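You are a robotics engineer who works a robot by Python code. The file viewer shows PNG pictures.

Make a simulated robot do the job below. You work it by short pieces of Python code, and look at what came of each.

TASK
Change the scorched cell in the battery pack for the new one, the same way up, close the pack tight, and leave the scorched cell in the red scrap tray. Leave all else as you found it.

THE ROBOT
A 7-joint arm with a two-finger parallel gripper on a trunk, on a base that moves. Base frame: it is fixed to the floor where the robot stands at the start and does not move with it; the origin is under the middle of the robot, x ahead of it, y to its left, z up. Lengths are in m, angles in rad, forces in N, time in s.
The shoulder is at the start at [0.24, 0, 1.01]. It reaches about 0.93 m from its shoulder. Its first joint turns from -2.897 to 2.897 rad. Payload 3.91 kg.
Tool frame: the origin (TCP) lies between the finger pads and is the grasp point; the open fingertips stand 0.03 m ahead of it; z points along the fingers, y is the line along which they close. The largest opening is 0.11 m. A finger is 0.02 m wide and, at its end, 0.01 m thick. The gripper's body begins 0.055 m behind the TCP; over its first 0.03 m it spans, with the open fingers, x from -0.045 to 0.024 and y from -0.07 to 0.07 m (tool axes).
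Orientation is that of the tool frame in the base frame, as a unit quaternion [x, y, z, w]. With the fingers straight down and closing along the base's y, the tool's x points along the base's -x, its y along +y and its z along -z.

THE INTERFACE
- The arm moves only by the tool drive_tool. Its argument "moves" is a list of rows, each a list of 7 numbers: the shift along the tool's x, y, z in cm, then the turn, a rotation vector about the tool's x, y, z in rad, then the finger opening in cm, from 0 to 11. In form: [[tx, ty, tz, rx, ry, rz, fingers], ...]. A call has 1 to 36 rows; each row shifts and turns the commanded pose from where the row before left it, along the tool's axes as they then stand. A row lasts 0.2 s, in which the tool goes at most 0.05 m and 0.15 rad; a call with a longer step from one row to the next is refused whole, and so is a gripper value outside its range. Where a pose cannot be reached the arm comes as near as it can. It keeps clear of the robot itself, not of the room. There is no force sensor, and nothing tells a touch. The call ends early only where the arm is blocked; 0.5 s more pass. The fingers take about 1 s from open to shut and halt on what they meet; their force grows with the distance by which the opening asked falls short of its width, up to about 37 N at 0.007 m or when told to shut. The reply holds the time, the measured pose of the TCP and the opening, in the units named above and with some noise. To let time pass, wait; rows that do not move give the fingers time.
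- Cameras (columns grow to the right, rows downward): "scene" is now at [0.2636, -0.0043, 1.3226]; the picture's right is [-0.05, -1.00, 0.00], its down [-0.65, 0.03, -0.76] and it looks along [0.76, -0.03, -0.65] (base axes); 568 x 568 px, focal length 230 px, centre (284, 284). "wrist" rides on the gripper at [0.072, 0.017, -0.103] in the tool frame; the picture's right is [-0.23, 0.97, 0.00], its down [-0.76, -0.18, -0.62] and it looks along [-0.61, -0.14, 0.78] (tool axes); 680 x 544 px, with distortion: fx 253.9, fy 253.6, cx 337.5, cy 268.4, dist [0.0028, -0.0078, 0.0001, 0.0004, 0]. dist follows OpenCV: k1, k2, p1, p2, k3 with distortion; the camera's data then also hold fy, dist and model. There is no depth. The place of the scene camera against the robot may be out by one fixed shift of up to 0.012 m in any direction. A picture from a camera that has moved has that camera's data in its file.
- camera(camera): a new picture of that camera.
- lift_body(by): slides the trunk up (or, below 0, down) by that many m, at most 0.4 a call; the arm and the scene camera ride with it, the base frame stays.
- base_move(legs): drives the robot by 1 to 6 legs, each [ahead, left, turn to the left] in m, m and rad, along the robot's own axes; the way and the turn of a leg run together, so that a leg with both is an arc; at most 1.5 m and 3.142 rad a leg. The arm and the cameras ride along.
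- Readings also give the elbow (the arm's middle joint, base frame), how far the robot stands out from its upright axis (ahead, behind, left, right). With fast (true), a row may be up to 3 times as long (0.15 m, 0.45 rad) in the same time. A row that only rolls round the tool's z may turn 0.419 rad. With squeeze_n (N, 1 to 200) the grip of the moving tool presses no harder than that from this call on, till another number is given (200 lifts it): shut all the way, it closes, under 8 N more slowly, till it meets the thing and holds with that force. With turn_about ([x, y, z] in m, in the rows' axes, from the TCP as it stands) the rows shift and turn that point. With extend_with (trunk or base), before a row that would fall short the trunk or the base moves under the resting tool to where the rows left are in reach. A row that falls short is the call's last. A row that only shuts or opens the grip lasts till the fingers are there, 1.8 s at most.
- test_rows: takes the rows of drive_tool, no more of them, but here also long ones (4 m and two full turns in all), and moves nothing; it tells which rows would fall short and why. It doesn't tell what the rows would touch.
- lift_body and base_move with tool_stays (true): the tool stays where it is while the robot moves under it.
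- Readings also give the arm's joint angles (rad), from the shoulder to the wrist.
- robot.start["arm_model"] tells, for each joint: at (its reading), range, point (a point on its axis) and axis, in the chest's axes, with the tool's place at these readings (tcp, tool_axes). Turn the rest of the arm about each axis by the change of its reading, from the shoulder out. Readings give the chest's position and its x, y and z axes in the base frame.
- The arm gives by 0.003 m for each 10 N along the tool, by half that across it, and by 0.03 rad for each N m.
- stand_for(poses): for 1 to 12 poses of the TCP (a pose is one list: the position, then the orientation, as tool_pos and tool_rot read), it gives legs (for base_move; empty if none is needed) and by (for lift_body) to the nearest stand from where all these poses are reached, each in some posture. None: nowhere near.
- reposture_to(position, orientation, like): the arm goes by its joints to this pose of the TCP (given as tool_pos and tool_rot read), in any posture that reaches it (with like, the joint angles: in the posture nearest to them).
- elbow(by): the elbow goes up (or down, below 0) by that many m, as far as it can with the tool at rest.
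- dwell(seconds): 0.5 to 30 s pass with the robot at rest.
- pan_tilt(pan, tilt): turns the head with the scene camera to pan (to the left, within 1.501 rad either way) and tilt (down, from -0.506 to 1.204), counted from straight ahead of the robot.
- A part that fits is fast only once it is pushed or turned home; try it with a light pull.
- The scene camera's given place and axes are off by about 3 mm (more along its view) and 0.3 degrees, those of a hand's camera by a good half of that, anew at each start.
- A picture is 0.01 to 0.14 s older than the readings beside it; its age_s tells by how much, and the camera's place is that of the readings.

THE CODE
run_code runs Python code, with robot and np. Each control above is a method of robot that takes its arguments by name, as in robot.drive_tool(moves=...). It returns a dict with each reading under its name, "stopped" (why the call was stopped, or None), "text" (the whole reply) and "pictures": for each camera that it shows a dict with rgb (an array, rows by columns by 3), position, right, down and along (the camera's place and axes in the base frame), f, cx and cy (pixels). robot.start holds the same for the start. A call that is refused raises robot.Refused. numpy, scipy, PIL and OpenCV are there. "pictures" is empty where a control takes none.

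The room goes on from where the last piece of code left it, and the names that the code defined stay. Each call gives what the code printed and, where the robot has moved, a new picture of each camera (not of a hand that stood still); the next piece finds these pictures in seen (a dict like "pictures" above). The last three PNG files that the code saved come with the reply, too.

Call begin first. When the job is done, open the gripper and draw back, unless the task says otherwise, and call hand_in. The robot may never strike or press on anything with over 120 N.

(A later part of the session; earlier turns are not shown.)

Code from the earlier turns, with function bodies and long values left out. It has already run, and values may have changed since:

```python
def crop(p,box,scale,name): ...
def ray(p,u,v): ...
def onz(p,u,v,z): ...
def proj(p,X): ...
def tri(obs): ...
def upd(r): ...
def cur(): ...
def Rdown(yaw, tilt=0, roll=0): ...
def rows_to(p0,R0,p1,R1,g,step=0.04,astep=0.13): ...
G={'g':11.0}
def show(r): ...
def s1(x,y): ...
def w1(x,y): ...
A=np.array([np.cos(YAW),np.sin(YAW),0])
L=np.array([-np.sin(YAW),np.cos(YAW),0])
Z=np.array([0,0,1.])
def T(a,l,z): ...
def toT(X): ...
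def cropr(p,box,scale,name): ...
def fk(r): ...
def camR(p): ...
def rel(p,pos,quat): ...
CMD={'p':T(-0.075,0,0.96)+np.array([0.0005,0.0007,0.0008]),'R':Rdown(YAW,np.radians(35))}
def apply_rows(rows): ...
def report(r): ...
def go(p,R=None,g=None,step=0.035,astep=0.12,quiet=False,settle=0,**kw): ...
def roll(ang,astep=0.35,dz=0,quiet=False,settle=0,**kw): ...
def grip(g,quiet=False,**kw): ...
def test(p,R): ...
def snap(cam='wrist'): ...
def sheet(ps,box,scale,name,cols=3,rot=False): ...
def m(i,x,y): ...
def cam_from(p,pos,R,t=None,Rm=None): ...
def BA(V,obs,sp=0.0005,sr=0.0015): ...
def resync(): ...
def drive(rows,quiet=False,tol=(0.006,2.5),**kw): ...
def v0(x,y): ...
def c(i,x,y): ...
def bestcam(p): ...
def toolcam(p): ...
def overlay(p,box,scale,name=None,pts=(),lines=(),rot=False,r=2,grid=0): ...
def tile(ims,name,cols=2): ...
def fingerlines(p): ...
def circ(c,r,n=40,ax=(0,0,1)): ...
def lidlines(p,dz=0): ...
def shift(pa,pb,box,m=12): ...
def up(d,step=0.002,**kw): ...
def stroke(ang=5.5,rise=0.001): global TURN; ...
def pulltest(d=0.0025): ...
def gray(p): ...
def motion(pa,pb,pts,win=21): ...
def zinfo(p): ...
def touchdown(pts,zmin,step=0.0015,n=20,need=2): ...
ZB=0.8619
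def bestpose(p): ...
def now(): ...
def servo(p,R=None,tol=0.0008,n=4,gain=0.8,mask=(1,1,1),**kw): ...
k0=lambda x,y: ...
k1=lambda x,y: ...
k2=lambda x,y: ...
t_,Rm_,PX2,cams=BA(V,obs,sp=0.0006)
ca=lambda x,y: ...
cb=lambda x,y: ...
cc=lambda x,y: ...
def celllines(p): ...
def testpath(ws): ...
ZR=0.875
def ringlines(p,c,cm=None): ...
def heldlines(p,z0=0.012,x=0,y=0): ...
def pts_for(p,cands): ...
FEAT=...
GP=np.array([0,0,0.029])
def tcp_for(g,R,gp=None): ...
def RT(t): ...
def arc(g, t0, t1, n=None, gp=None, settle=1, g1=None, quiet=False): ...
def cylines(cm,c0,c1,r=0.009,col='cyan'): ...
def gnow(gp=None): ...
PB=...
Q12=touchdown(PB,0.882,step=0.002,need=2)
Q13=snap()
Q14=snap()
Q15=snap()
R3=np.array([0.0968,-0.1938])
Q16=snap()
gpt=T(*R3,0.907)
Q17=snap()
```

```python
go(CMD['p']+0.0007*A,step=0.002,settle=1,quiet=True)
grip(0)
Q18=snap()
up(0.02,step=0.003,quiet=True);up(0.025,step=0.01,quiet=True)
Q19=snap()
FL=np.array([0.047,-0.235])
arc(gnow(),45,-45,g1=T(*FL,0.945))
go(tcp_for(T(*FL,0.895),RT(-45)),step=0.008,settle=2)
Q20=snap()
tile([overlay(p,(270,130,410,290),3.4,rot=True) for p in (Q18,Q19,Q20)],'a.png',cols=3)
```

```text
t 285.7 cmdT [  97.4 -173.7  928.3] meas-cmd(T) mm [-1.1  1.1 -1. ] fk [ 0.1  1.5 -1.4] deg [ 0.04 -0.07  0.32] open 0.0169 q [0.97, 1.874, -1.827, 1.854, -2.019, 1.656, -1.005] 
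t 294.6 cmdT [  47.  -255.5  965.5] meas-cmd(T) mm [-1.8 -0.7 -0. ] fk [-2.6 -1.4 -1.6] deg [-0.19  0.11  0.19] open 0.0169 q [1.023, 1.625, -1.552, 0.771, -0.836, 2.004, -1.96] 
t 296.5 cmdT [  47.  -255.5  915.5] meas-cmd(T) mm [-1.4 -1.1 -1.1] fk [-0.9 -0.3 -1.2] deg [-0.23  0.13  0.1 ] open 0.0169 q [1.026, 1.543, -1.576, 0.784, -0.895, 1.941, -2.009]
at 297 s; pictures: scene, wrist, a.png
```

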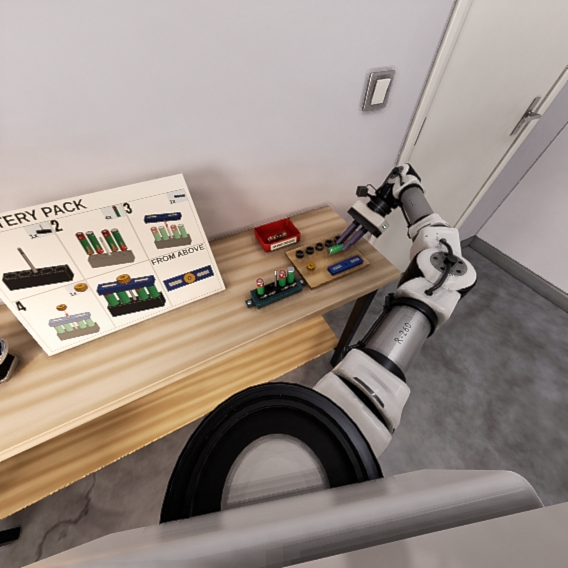

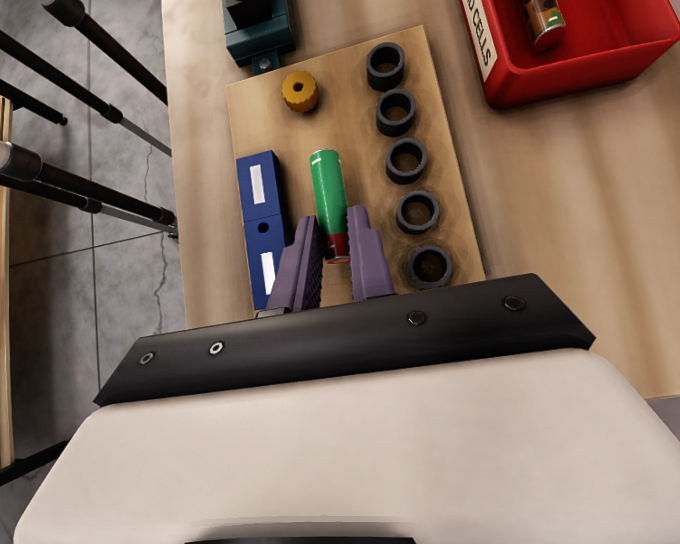

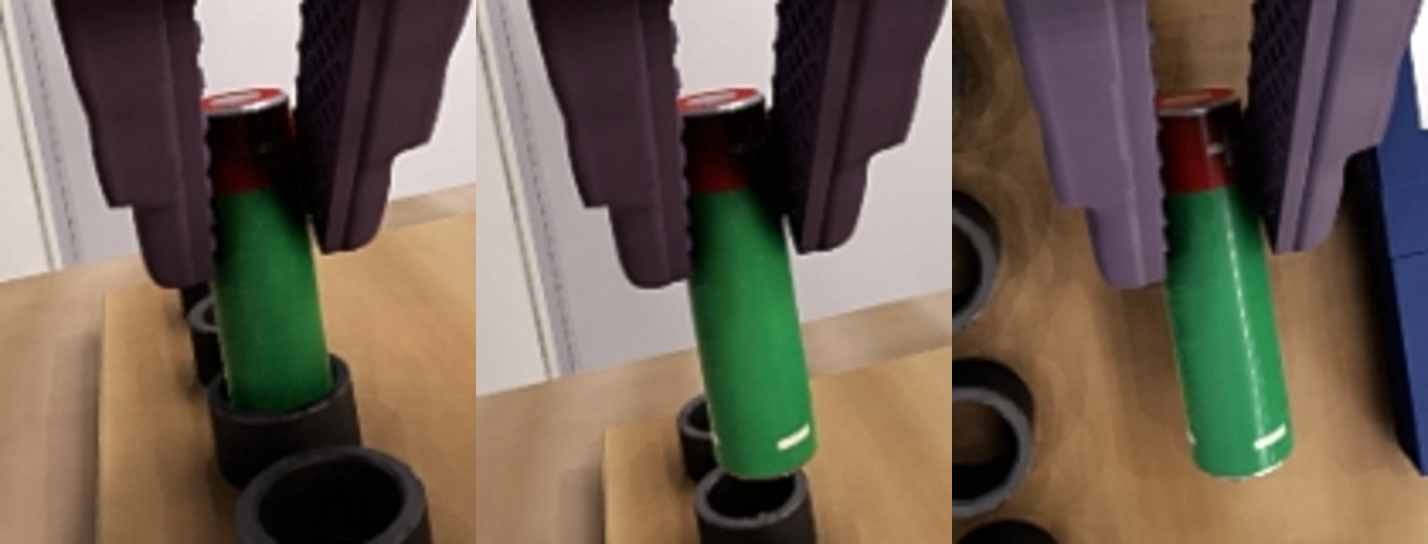

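```python
cm=bestcam(Q20)
PB=[onz(cm,386,66,ZR),onz(cm,395,111,ZR),onz(cm,407,160,ZR),onz(cm,418,213,ZR),onz(cm,299,91,0.877),onz(cm,263,228,0.875),onz(cm,257,183,0.875),onz(cm,425,27,ZB)]
print([(toT(x)*1000).round(1) for x in PB])
go(tcp_for(T(*FL,0.878),RT(-45)),step=0.004,settle=2)
Q21=touchdown(PB,0.887,step=0.0015,need=1)
```

```text
[array([  96.8, -128. ,  875. ]), array([  96.4, -162. ,  875. ]), array([  97.3, -197.5,  875. ]), array([  97.2, -233.6,  875. ]), array([  34.8, -129.7,  877. ]), array([  -6. , -221.7,  875. ]), array([  -6. , -188.4,  875. ]), array([132.2, -93.6, 861.9])]
t 298.5 cmdT [  47.  -255.5  898.5] meas-cmd(T) mm [-0.8 -0.1 -1.4] fk [-2.  -1.7 -2.1] deg [-0.23  0.13  0.1 ] open 0.0169 q [1.023, 1.52, -1.587, 0.773, -0.913, 1.927, -2.03] 
[np.float64(897.0), np.float64(895.9), np.float64(895.2)] moved [ 0.41  1.01 -1.28] tot -1.28
[np.float64(895.5), np.float64(893.2), np.float64(893.3)] moved [-0.04  0.51 -2.2 ] tot -3.48
[np.float64(894.0), np.float64(893.7), np.float64(892.3)] moved [ 0.01 -0.11 -1.26] tot -4.74
[np.float64(892.5), np.float64(893.5), np.float64(891.5)] moved [-0.02 -0.14 -0.12] tot -4.87
touch
at 303 s; pictures: scene, wrist
```

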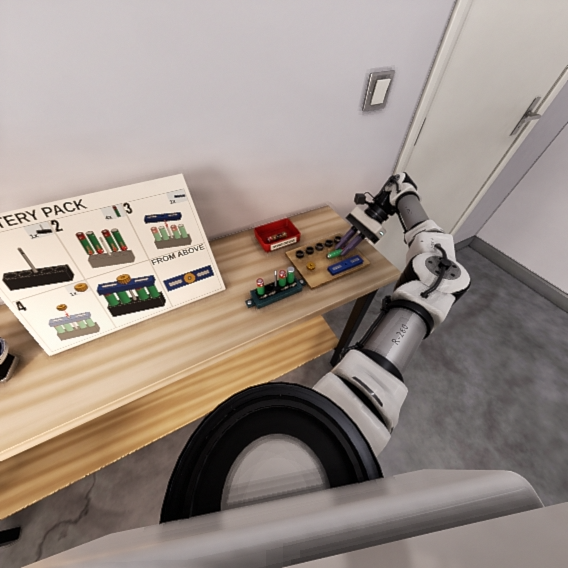

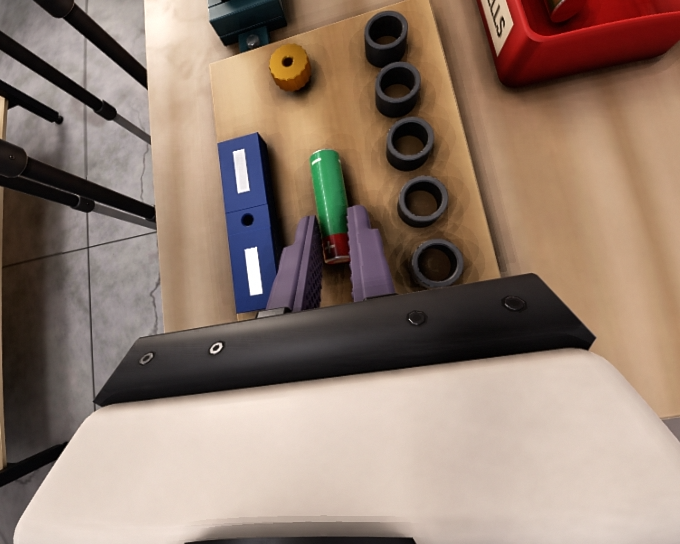

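```python
up(0.001,quiet=True,settle=1)
grip(2.2,quiet=True)
Q22=snap()
grip(3.0,quiet=True)
up(0.005,quiet=True,settle=1)
Q23=snap()
g0=gnow();print(toT(g0))
arc(g0,-45,0,g1=T(FL[0],-0.222,0.878),n=15)
Q24=snap()
arc(T(FL[0],-0.222,0.878),0,45,g1=T(FL[0],-0.211,0.878),n=15)
Q25=snap()
tile([overlay(p,(270,130,410,290),2.6) for p in (Q22,Q23,Q24,Q25)],'a.png',cols=4)
print(zinfo(Q25))
```

```text
[ 0.047 -0.235  0.878]
t 310.5 cmdT [  47. -222.  907.] meas-cmd(T) mm [-2.7  0.1 -2.2] fk [-1.7  0.4 -1.3] deg [-0.09  0.07  0.19] open 0.0298 q [1.232, 1.791, -1.71, 1.585, -1.353, 1.433, -1.574] 
t 314.3 cmdT [  47.  -190.5  898.5] meas-cmd(T) mm [-1.1  0.3 -0.6] fk [-1.1  0.4 -1.4] deg [ 0.12 -0.13  0.36] open 0.0298 q [1.087, 1.892, -1.895, 1.988, -2.063, 1.583, -0.942] 
[np.float64(898.5), np.float64(897.9), np.float64(897.0)]
at 315 s; pictures: scene, wrist, a.png
```

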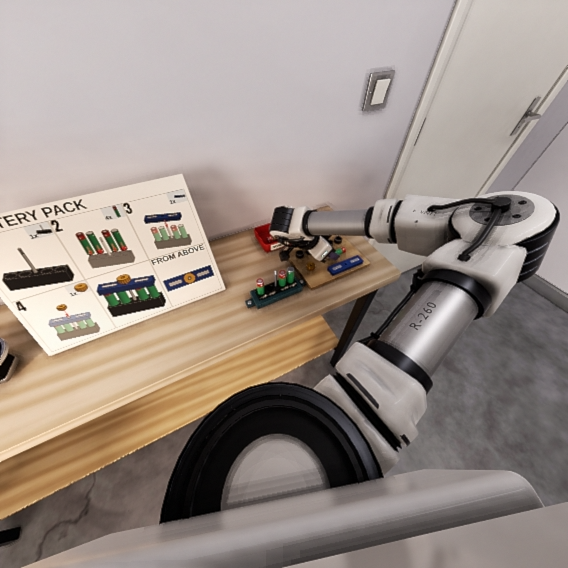

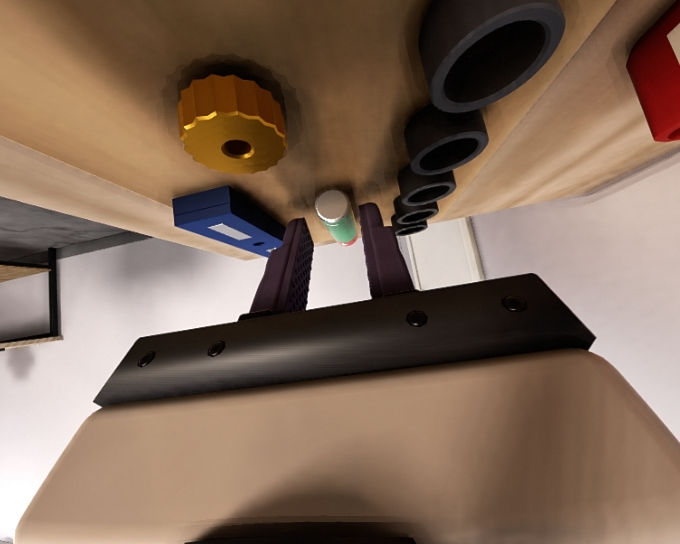

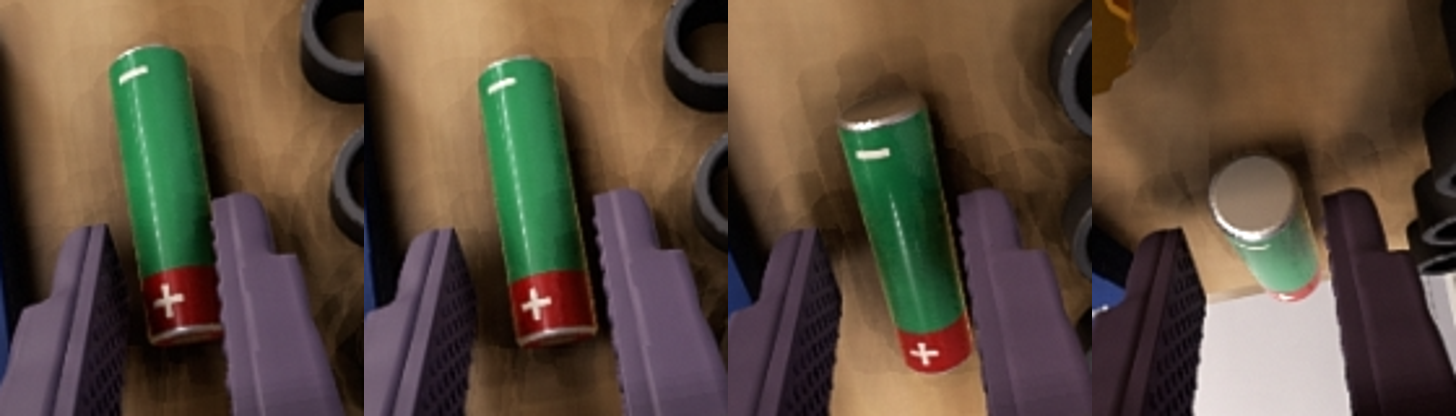

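```python
go(CMD['p']-0.0055*Z,step=0.002,settle=1)
servo(tcp_for(T(0.046,-0.211,0.871),RT(45)),tol=0.0007,mask=(1,0,1))
Q26=snap()
tc=toolcam(Q26)
axB=np.array([-np.sqrt(.5),0,np.sqrt(.5)])  # cell axis in the tool frame, from - end to + end
print(RT(45).apply(axB),-L)
overlay(Q26,(280,170,400,270),9,'a.png',lines=cylines(tc,GP-0.0205*axB,GP+0.0445*axB,col='yellow')+cylines(bestcam(Q26),T(0.046,-0.1905,0.8709),T(0.046,-0.2555,0.8709))+fingerlines(Q26))
```

```text
t 315.7 cmdT [  47.  -190.5  893. ] meas-cmd(T) mm [-1.6 -0.5 -1.9] fk [-1.8 -1.9 -1.4] deg [ 0.22 -0.07  0.25] open 0.0298 q [1.087, 1.885, -1.906, 1.984, -2.072, 1.576, -0.939] 
servo: at [  45.3 -191.6  891.4] cmd [  47.  -190.5  893. ] after 0
[ 0.3123 -0.95    0.    ] [ 0.3123 -0.95   -0.    ]
at 317 s; pictures: scene, wrist, a.png
```

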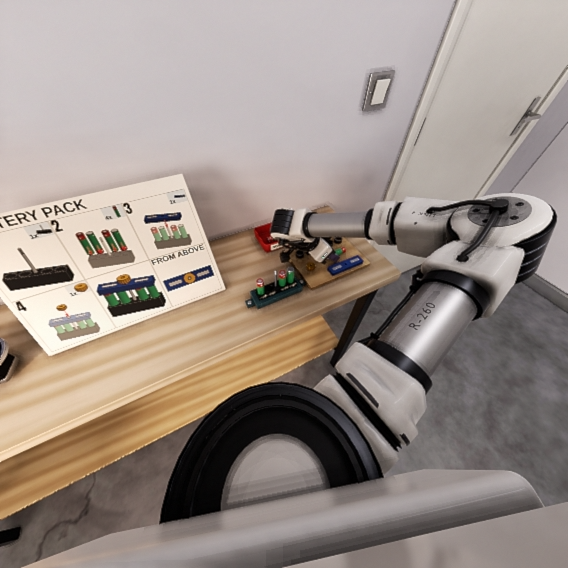

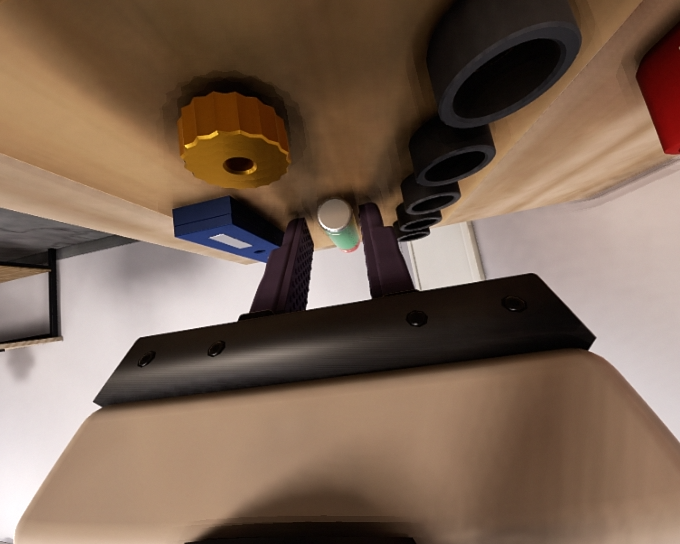

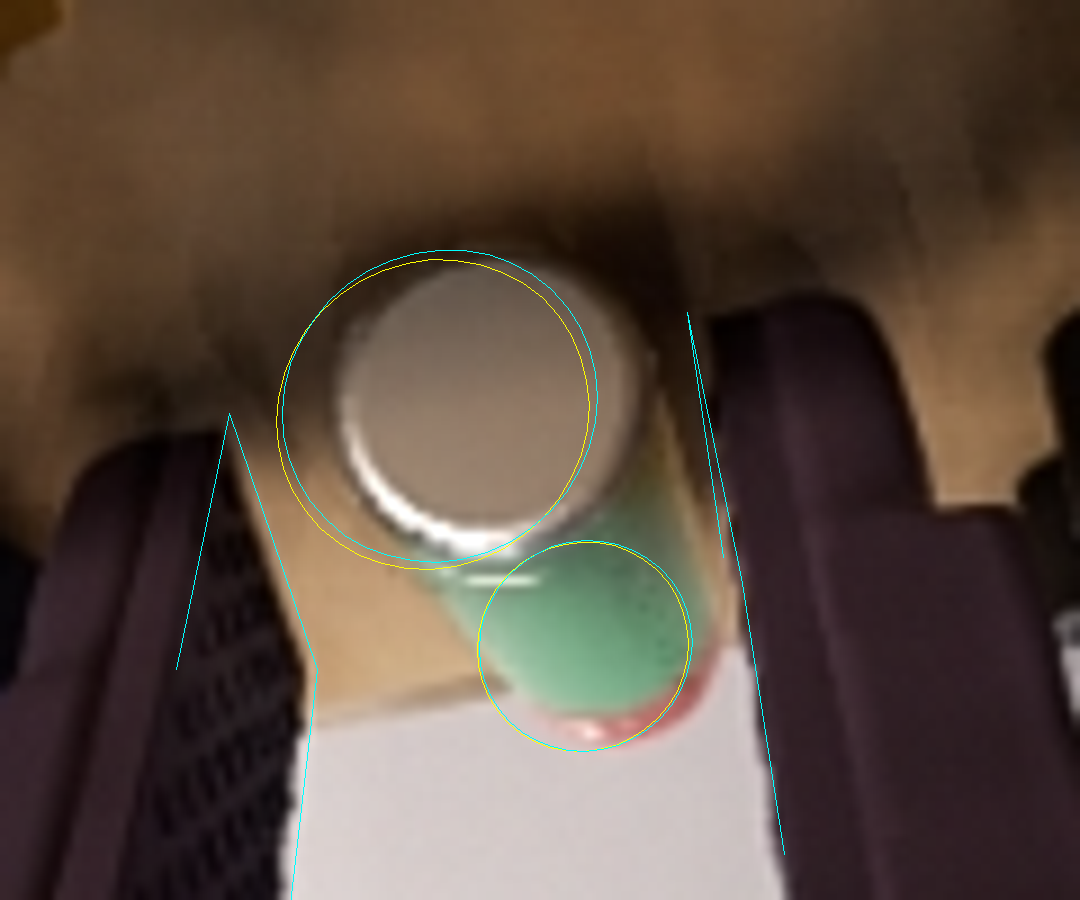

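```python
go(CMD['p']+0.0028*A,step=0.002,settle=1)
Q27=snap()
grip(0)
Q28=snap()
up(0.01,step=0.003,quiet=True,settle=1)
Q29=snap()
tile([overlay(p,(280,170,400,270),4,lines=cylines(tc,GP-0.0205*axB,GP+0.0445*axB,col='yellow')) for p in (Q27,Q28,Q29)],'a.png',cols=3)
```

```text
t 317.4 cmdT [  49.8 -190.5  893. ] meas-cmd(T) mm [-1.2 -0.1 -0.8] fk [-1.8 -0.7 -1.5] deg [ 0.22 -0.07  0.25] open 0.0298 q [1.079, 1.883, -1.906, 1.977, -2.07, 1.578, -0.939] 
t 318.7 cmdT [  49.8 -190.5  893. ] meas-cmd(T) mm [-1.2 -0.1 -0.7] fk [-1.8 -0.7 -1.5] deg [ 0.22 -0.07  0.25] open 0.0169 q [1.079, 1.883, -1.906, 1.977, -2.07, 1.578, -0.939]
at 321 s; pictures: scene, wrist, a.png
```

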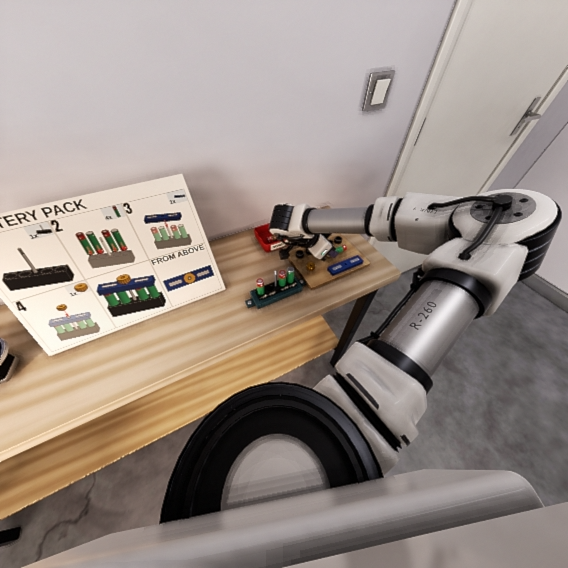

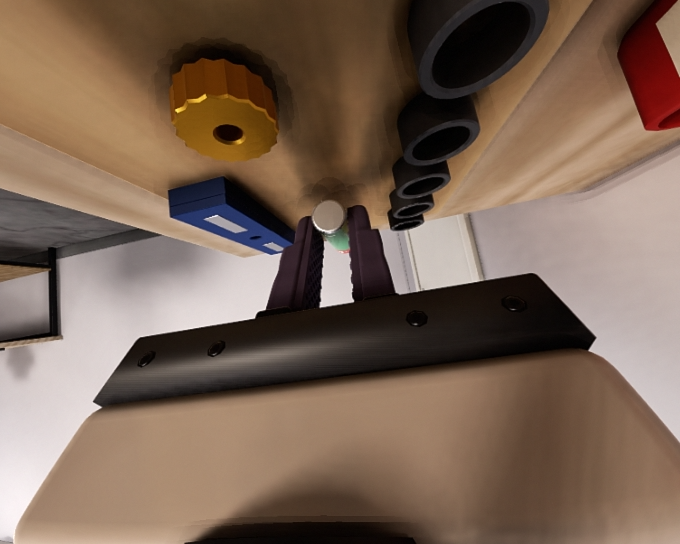

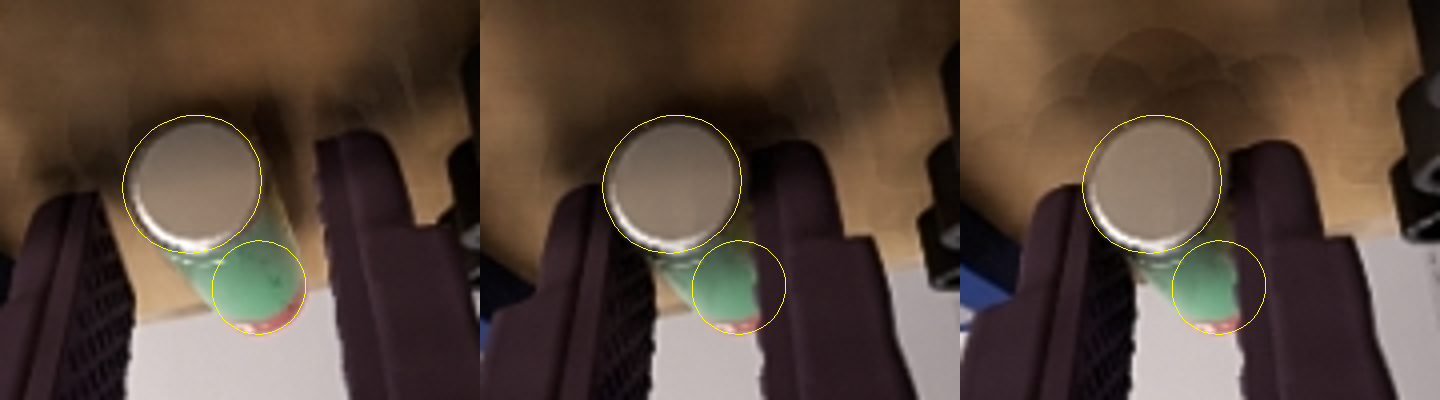

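```python
R1=np.array([0.0970,-0.1228])
up(0.065,step=0.012,quiet=True)
arc(gnow(),45,-45,g1=T(*R1,0.955))
go(tcp_for(T(*R1,0.935),RT(-45)),step=0.005,settle=2)
servo(tcp_for(T(*R1,0.935),RT(-45)))
Q30=snap()
def heldB(): return cylines(tc,GP-0.021*axB,GP+0.044*axB,col='yellow')
overlay(Q30,(290,180,400,290),9,'a.png',lines=heldB()+ringlines(Q30,R1))
cm=bestcam(Q30)
ls=[]
for k in range(5): ls+=ringlines(Q30,(0.097,-0.1228-0.0355*k))
overlay(Q30,(100,0,600,330),2.8,'b.png',lines=ls,pts=proj(cm,np.array(FEAT)))
```

```text
t 327.6 cmdT [  97.  -143.3  975.5] meas-cmd(T) mm [-0.2 -0.9 -1.3] fk [ 0.4 -1.5 -1.8] deg [0.07 0.04 0.23] open 0.0169 q [1.033, 1.499, -1.344, 1.159, -0.927, 1.852, -1.597] 
t 328.9 cmdT [  97.  -143.3  955.5] meas-cmd(T) mm [-1.3  0.4 -0.5] fk [-0.  -0.2  0.1] deg [0.06 0.11 0.08] open 0.0169 q [1.04, 1.473, -1.358, 1.173, -0.948, 1.833, -1.609] 
servo: at [  96.4 -143.2  955.4] cmd [  97.  -143.3  955.5] after 0
at 330 s; pictures: scene, wrist, a.png, b.png
```

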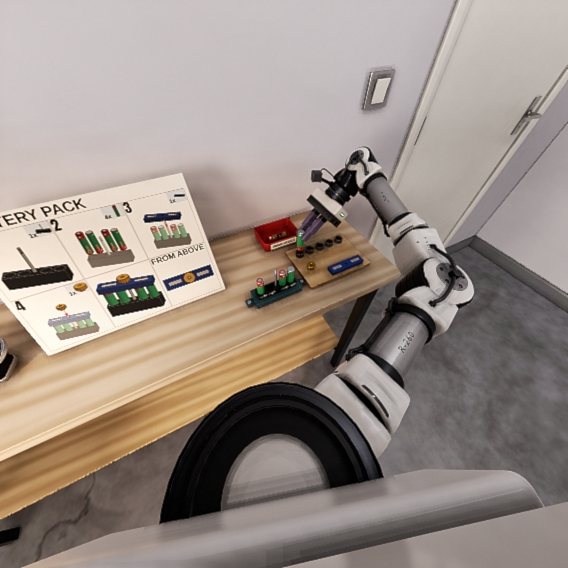

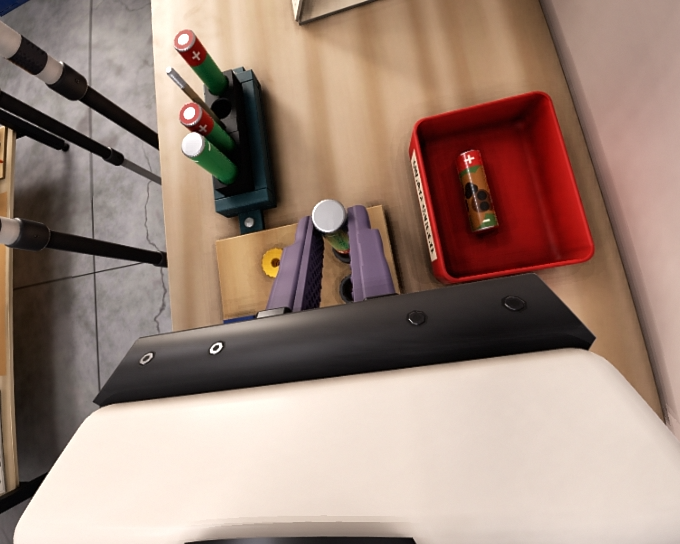

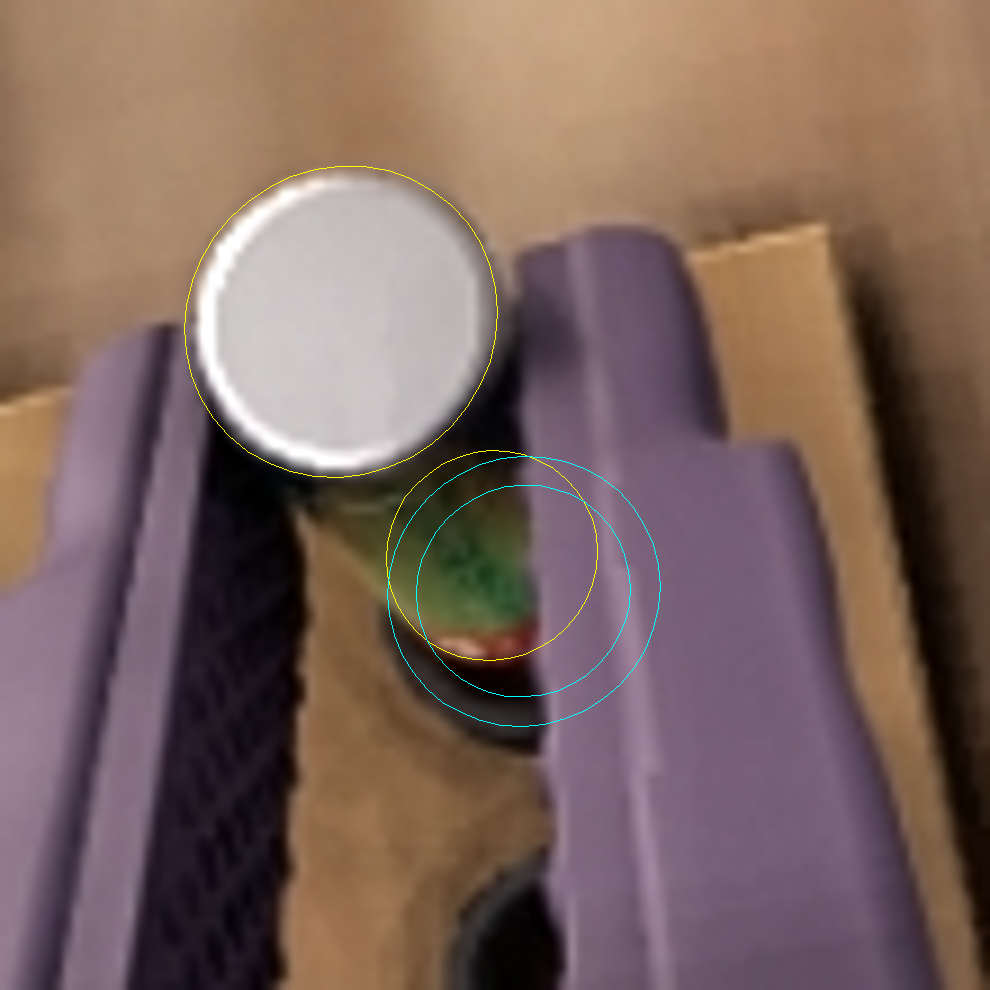

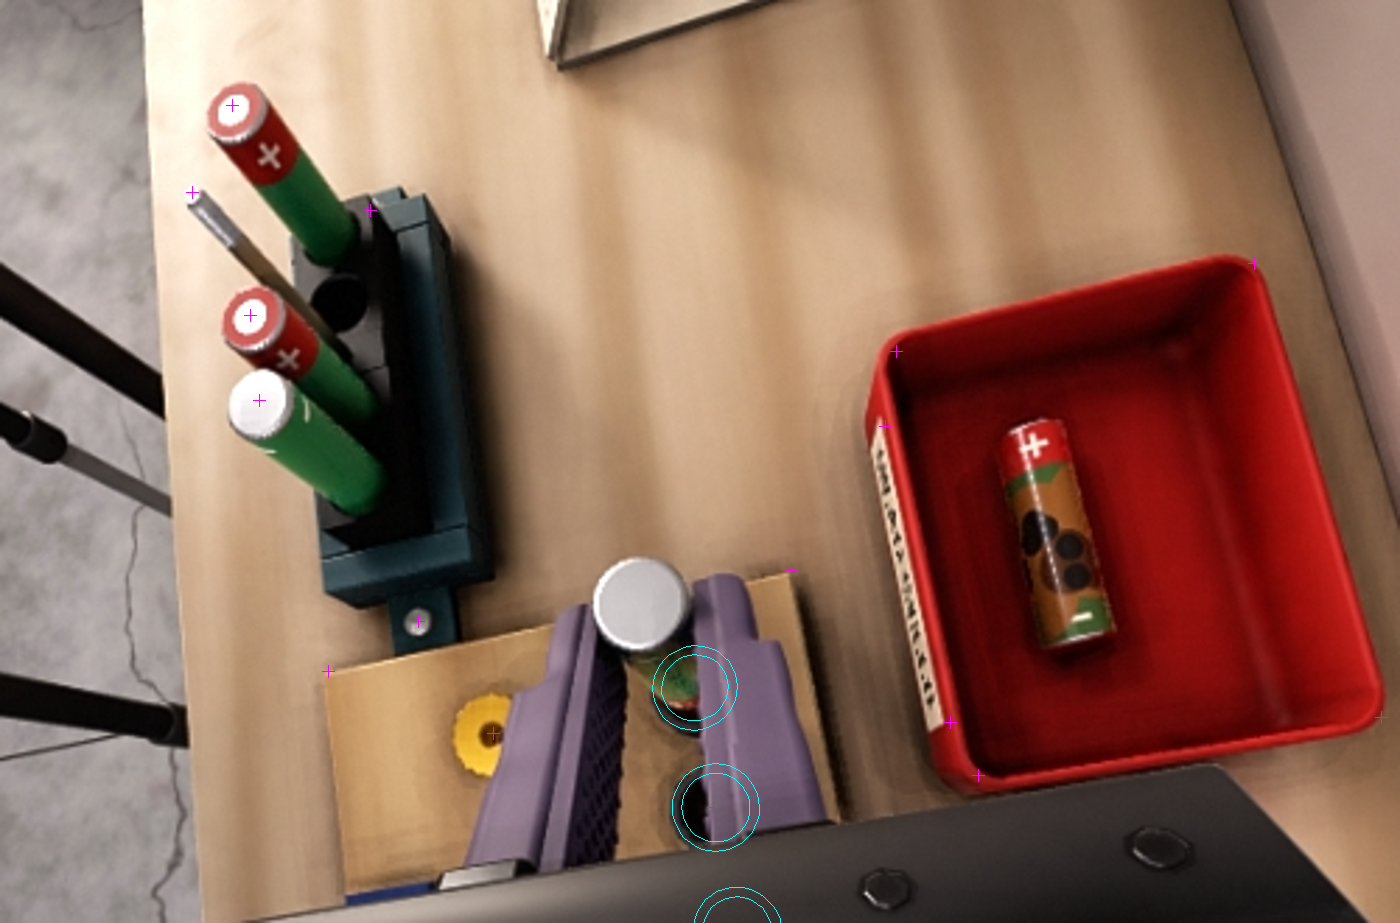

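```python
go(CMD['p']-0.0125*Z-0.0006*L,step=0.003,settle=2)
Q31=snap()
def bright(p,g=0.55):
    q=dict(p);q['rgb']=(255*(p['rgb']/255.)**g).astype(np.uint8);return q
def ringall(p,c):
    cm=bestcam(p);return [(proj(cm,circ(T(*c,ZR),0.0098)),'cyan'),(proj(cm,circ(T(*c,ZR),0.0125)),'cyan'),(proj(cm,circ(T(*c,ZB),0.0125)),'lime')]
print((toT(bestpose(Q31)[0]+bestpose(Q31)[1].apply(GP))*1000).round(1))
tile([overlay(bright(Q31),(315,220,370,280),13,lines=heldB()+ringall(Q31,R1)),overlay(bright(Q31),(315,220,370,280),13)],'a.png')
```

```text
t 331.4 cmdT [  97.  -143.9  943. ] meas-cmd(T) mm [ 0.3 -1.6 -1.9] fk [ 0.9 -2.6 -0.2] deg [0.06 0.11 0.08] open 0.0169 q [1.037, 1.457, -1.368, 1.159, -0.963, 1.827, -1.63] 
[  97.6 -125.5  921.6]
at 332 s; pictures: scene, wrist, a.png
```

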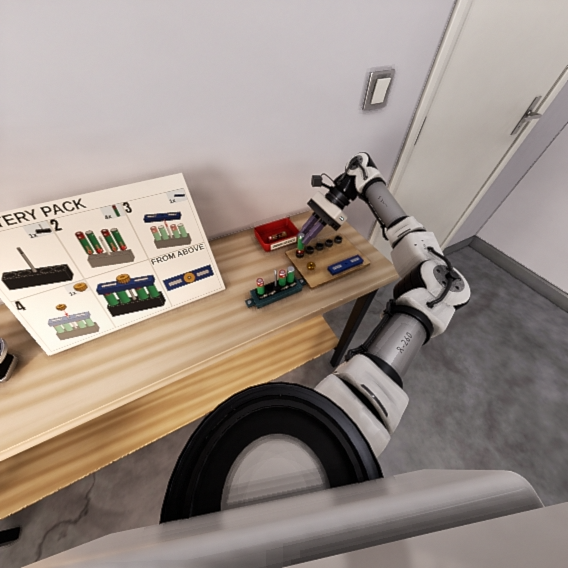

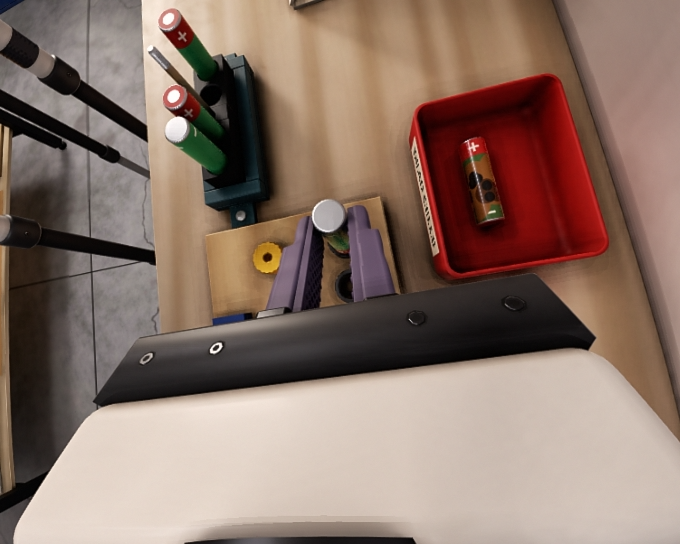

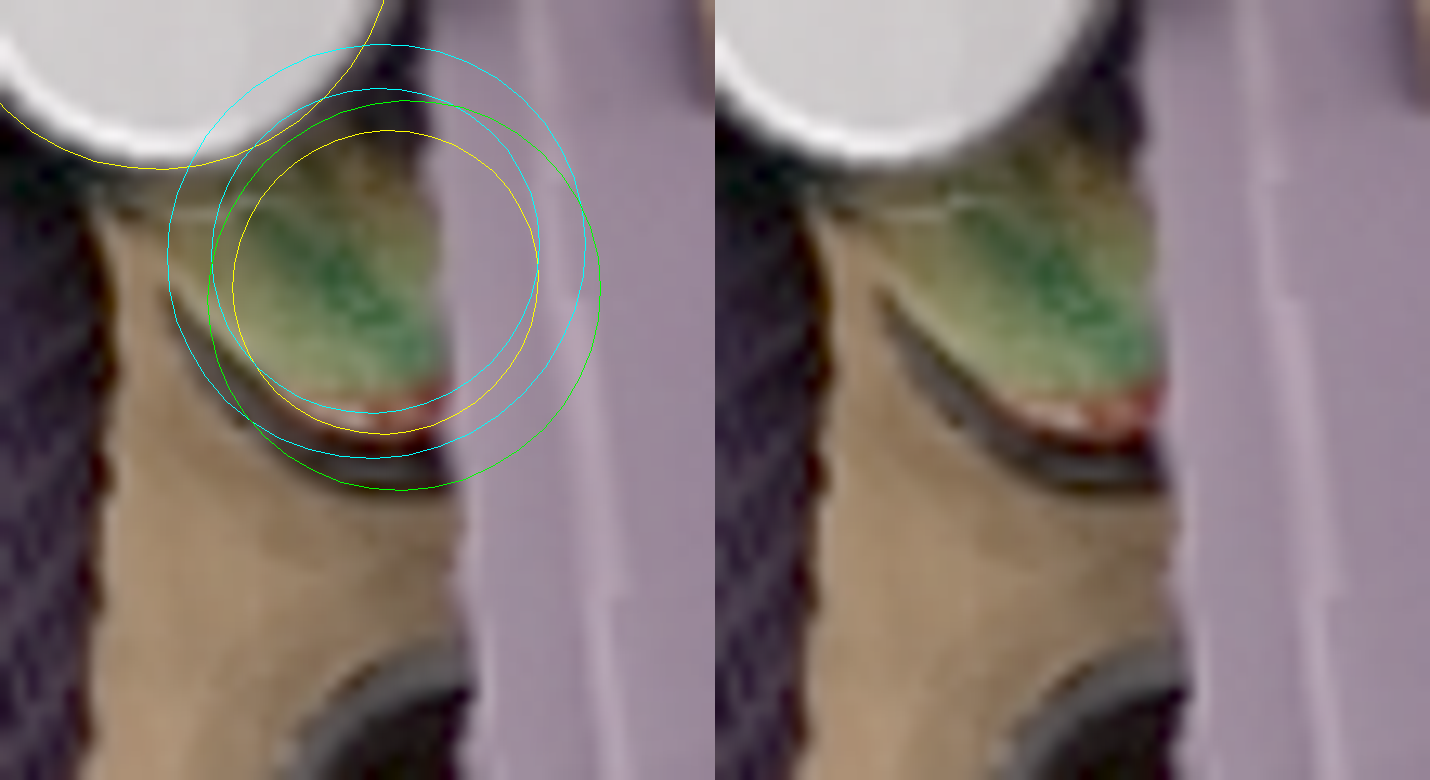

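```python
go(CMD['p']-0.0007*A+0.0018*L,step=0.001,settle=2)
Q32=snap()
print((toT(bestpose(Q32)[0]+bestpose(Q32)[1].apply(GP))*1000).round(1))
PB=[PX2['boltR'],PX2['c1'],PX2['c3'],PX2['c4'],T(-0.0262,-0.0898,ZB),T(0.1318,-0.0896,ZB),T(0.035,-0.125,0.877),T(0.1639,-0.1466,0.879),T(0.2637,-0.041,0.883),T(0.2613,-0.1647,0.883)]
print(motion(Q31,Q32,PB))
tile([overlay(bright(Q32),(315,220,370,280),13,lines=heldB()+ringall(Q32,R1)),overlay(bright(Q32),(315,220,370,280),13)],'a.png')
```

```text
t 332.8 cmdT [  96.3 -142.1  943. ] meas-cmd(T) mm [ 0.  -1.7 -1.6] fk [ 1.2 -2.4 -2. ] deg [0.06 0.11 0.08] open 0.0169 q [1.04, 1.454, -1.37, 1.169, -0.965, 1.822, -1.627] 
[  96.9 -123.6  920.7]
[-0.8029  1.6269 -0.8742]
at 333 s; pictures: scene, wrist, a.png
```

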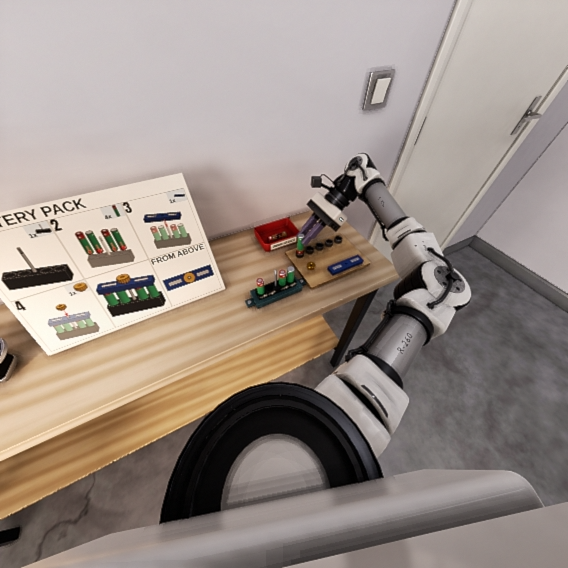

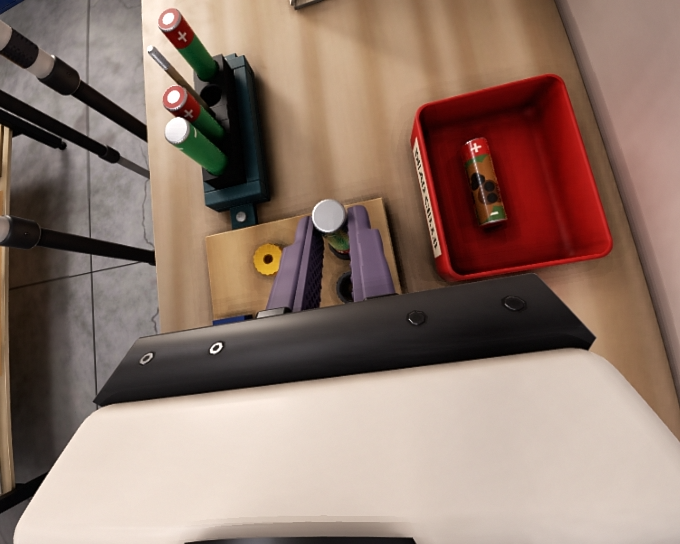

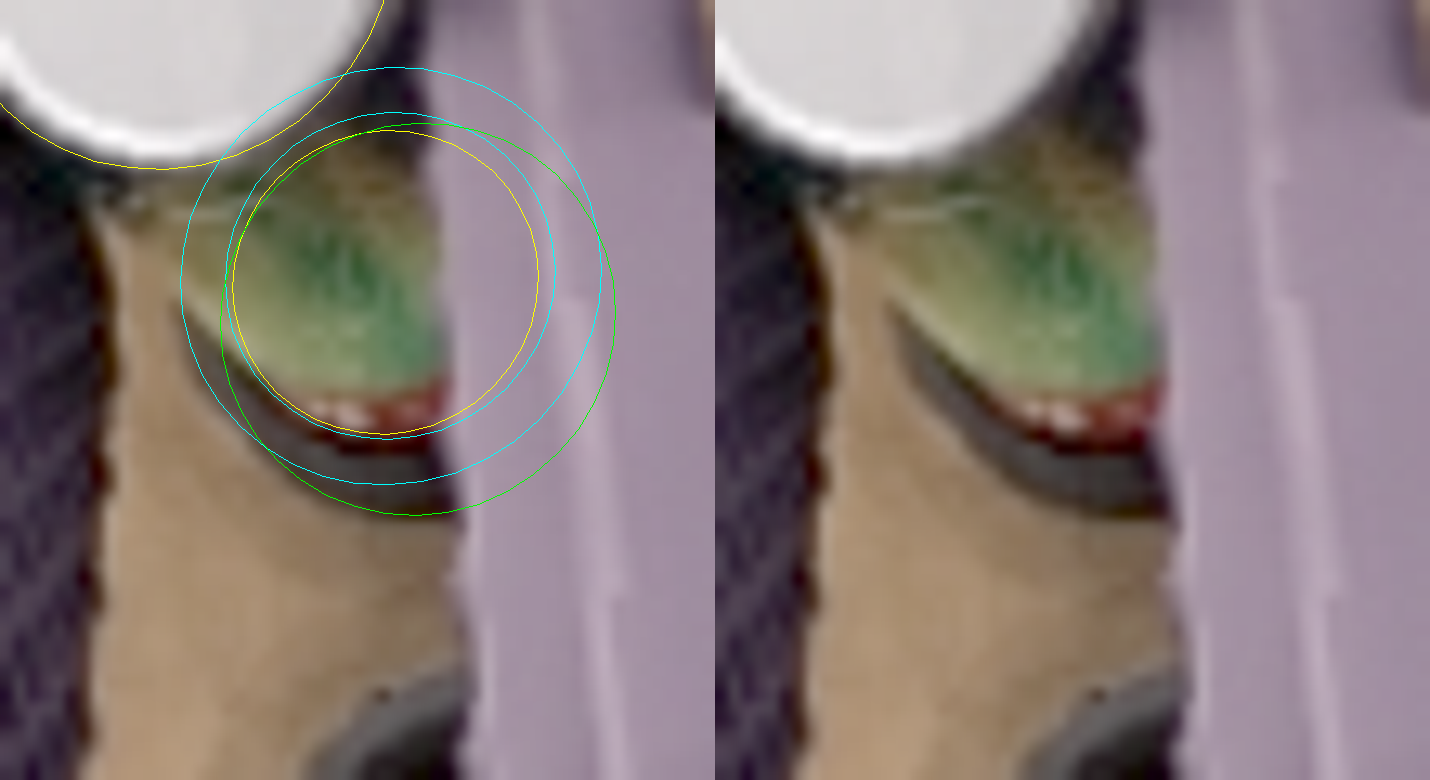

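```python
Q33=touchdown(PB,0.923,step=0.0015,need=2)
print('held shift',shift(Q32,Q33,(314,200,346,232)))
tile([overlay(bright(p),(300,190,370,280),9,lines=heldB()+ringall(p,R1)) for p in (Q32,Q33)],'a.png')
```

```text
[np.float64(941.5), np.float64(939.2), np.float64(940.4)] moved [-0.81  0.5  -1.83] tot -1.83
[np.float64(940.0), np.float64(937.7), np.float64(938.0)] moved [-0.   -0.11 -2.01] tot -3.84
[np.float64(938.5), np.float64(935.4), np.float64(936.4)] moved [ 0.05  0.04 -1.13] tot -4.97
[np.float64(937.0), np.float64(935.8), np.float64(935.7)] moved [-0.44  0.34 -0.95] tot -5.92
[np.float64(935.5), np.float64(933.9), np.float64(934.2)] moved [ 0.56  0.57 -1.16] tot -7.08
[np.float64(934.0), np.float64(931.5), np.float64(931.9)] moved [ 0.03  0.02 -2.12] tot -9.2
[np.float64(932.5), np.float64(929.5), np.float64(931.4)] moved [ 0.9  -0.44 -1.22] tot -10.42
[np.float64(931.0), np.float64(928.5), np.float64(929.1)] moved [-0.11  0.74 -1.93] tot -12.35
[np.float64(929.5), np.float64(928.2), np.float64(927.7)] moved [-0.02 -0.06 -0.99] tot -13.34
[np.float64(928.0), np.float64(928.1), np.float64(928.1)] moved [-0.1  -0.13 -0.17] tot -13.51
[np.float64(926.5), np.float64(928.0), np.float64(928.2)] moved [-0.05 -0.07 -0.12] tot -13.63
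touch
held shift [ 0.09 -0.    1.  ]
at 345 s; pictures: scene, wrist, a.png
```

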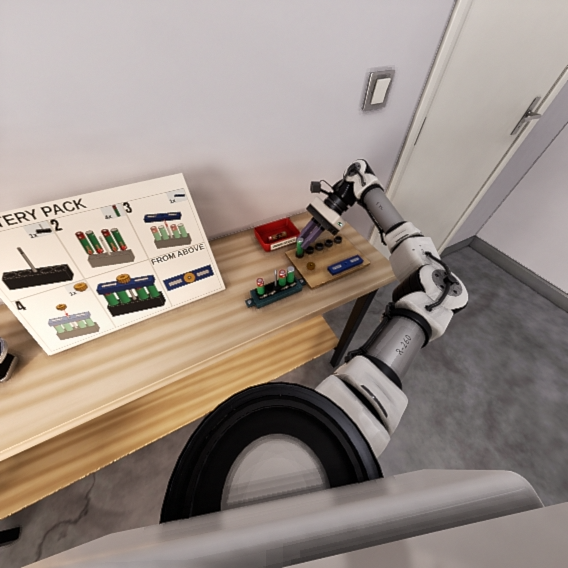

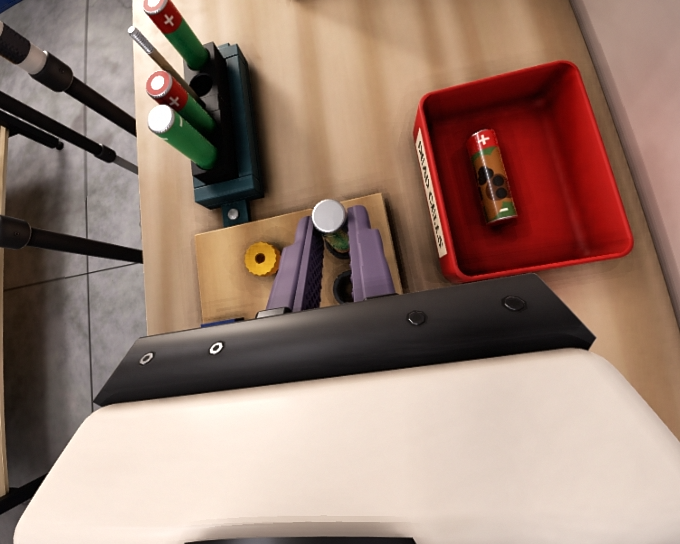

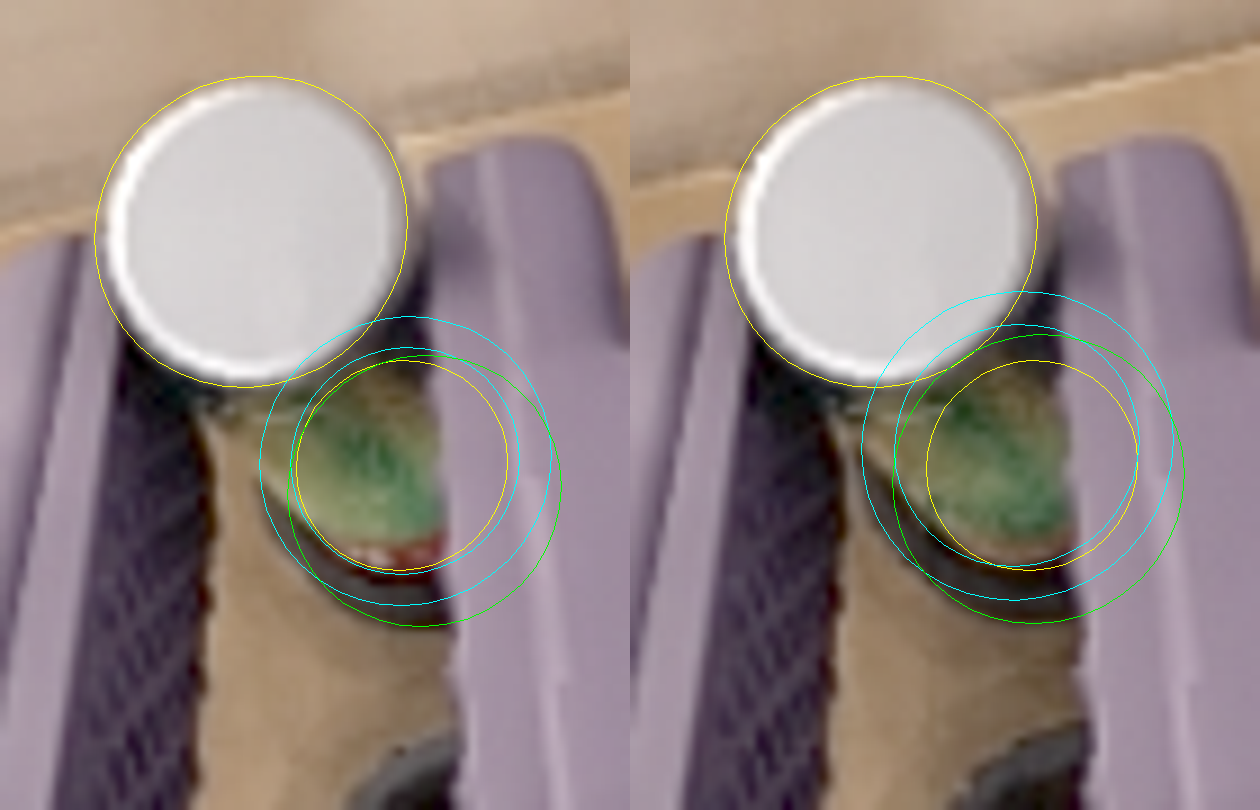

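```python
up(0.0025,quiet=True,settle=1)
grip(2.2,quiet=True);grip(3.8,quiet=True)
Q34=snap()
arc(gnow(),-45,0,g1=T(*R1,0.910),n=14)
servo(T(*R1,0.939))
Q35=snap()
tile([overlay(Q34,(290,150,380,270),7.5,lines=heldB()),overlay(Q35,(290,150,380,270),7.5,lines=ringlines(Q35,R1)+heldlines(Q35))],'a.png')
```

```text
t 351.3 cmdT [  97.  -122.8  939. ] meas-cmd(T) mm [-1.1  0.2  0.1] fk [-0.7 -0.1 -0.7] deg [-0.07 -0.09  0.35] open 0.0377 q [1.089, 1.696, -1.52, 1.665, -1.44, 1.607, -1.312] 
servo: at [  97.9 -123.1  938.5] cmd [  97.2 -122.6  940.8] after 3
at 356 s; pictures: scene, wrist, a.png
```

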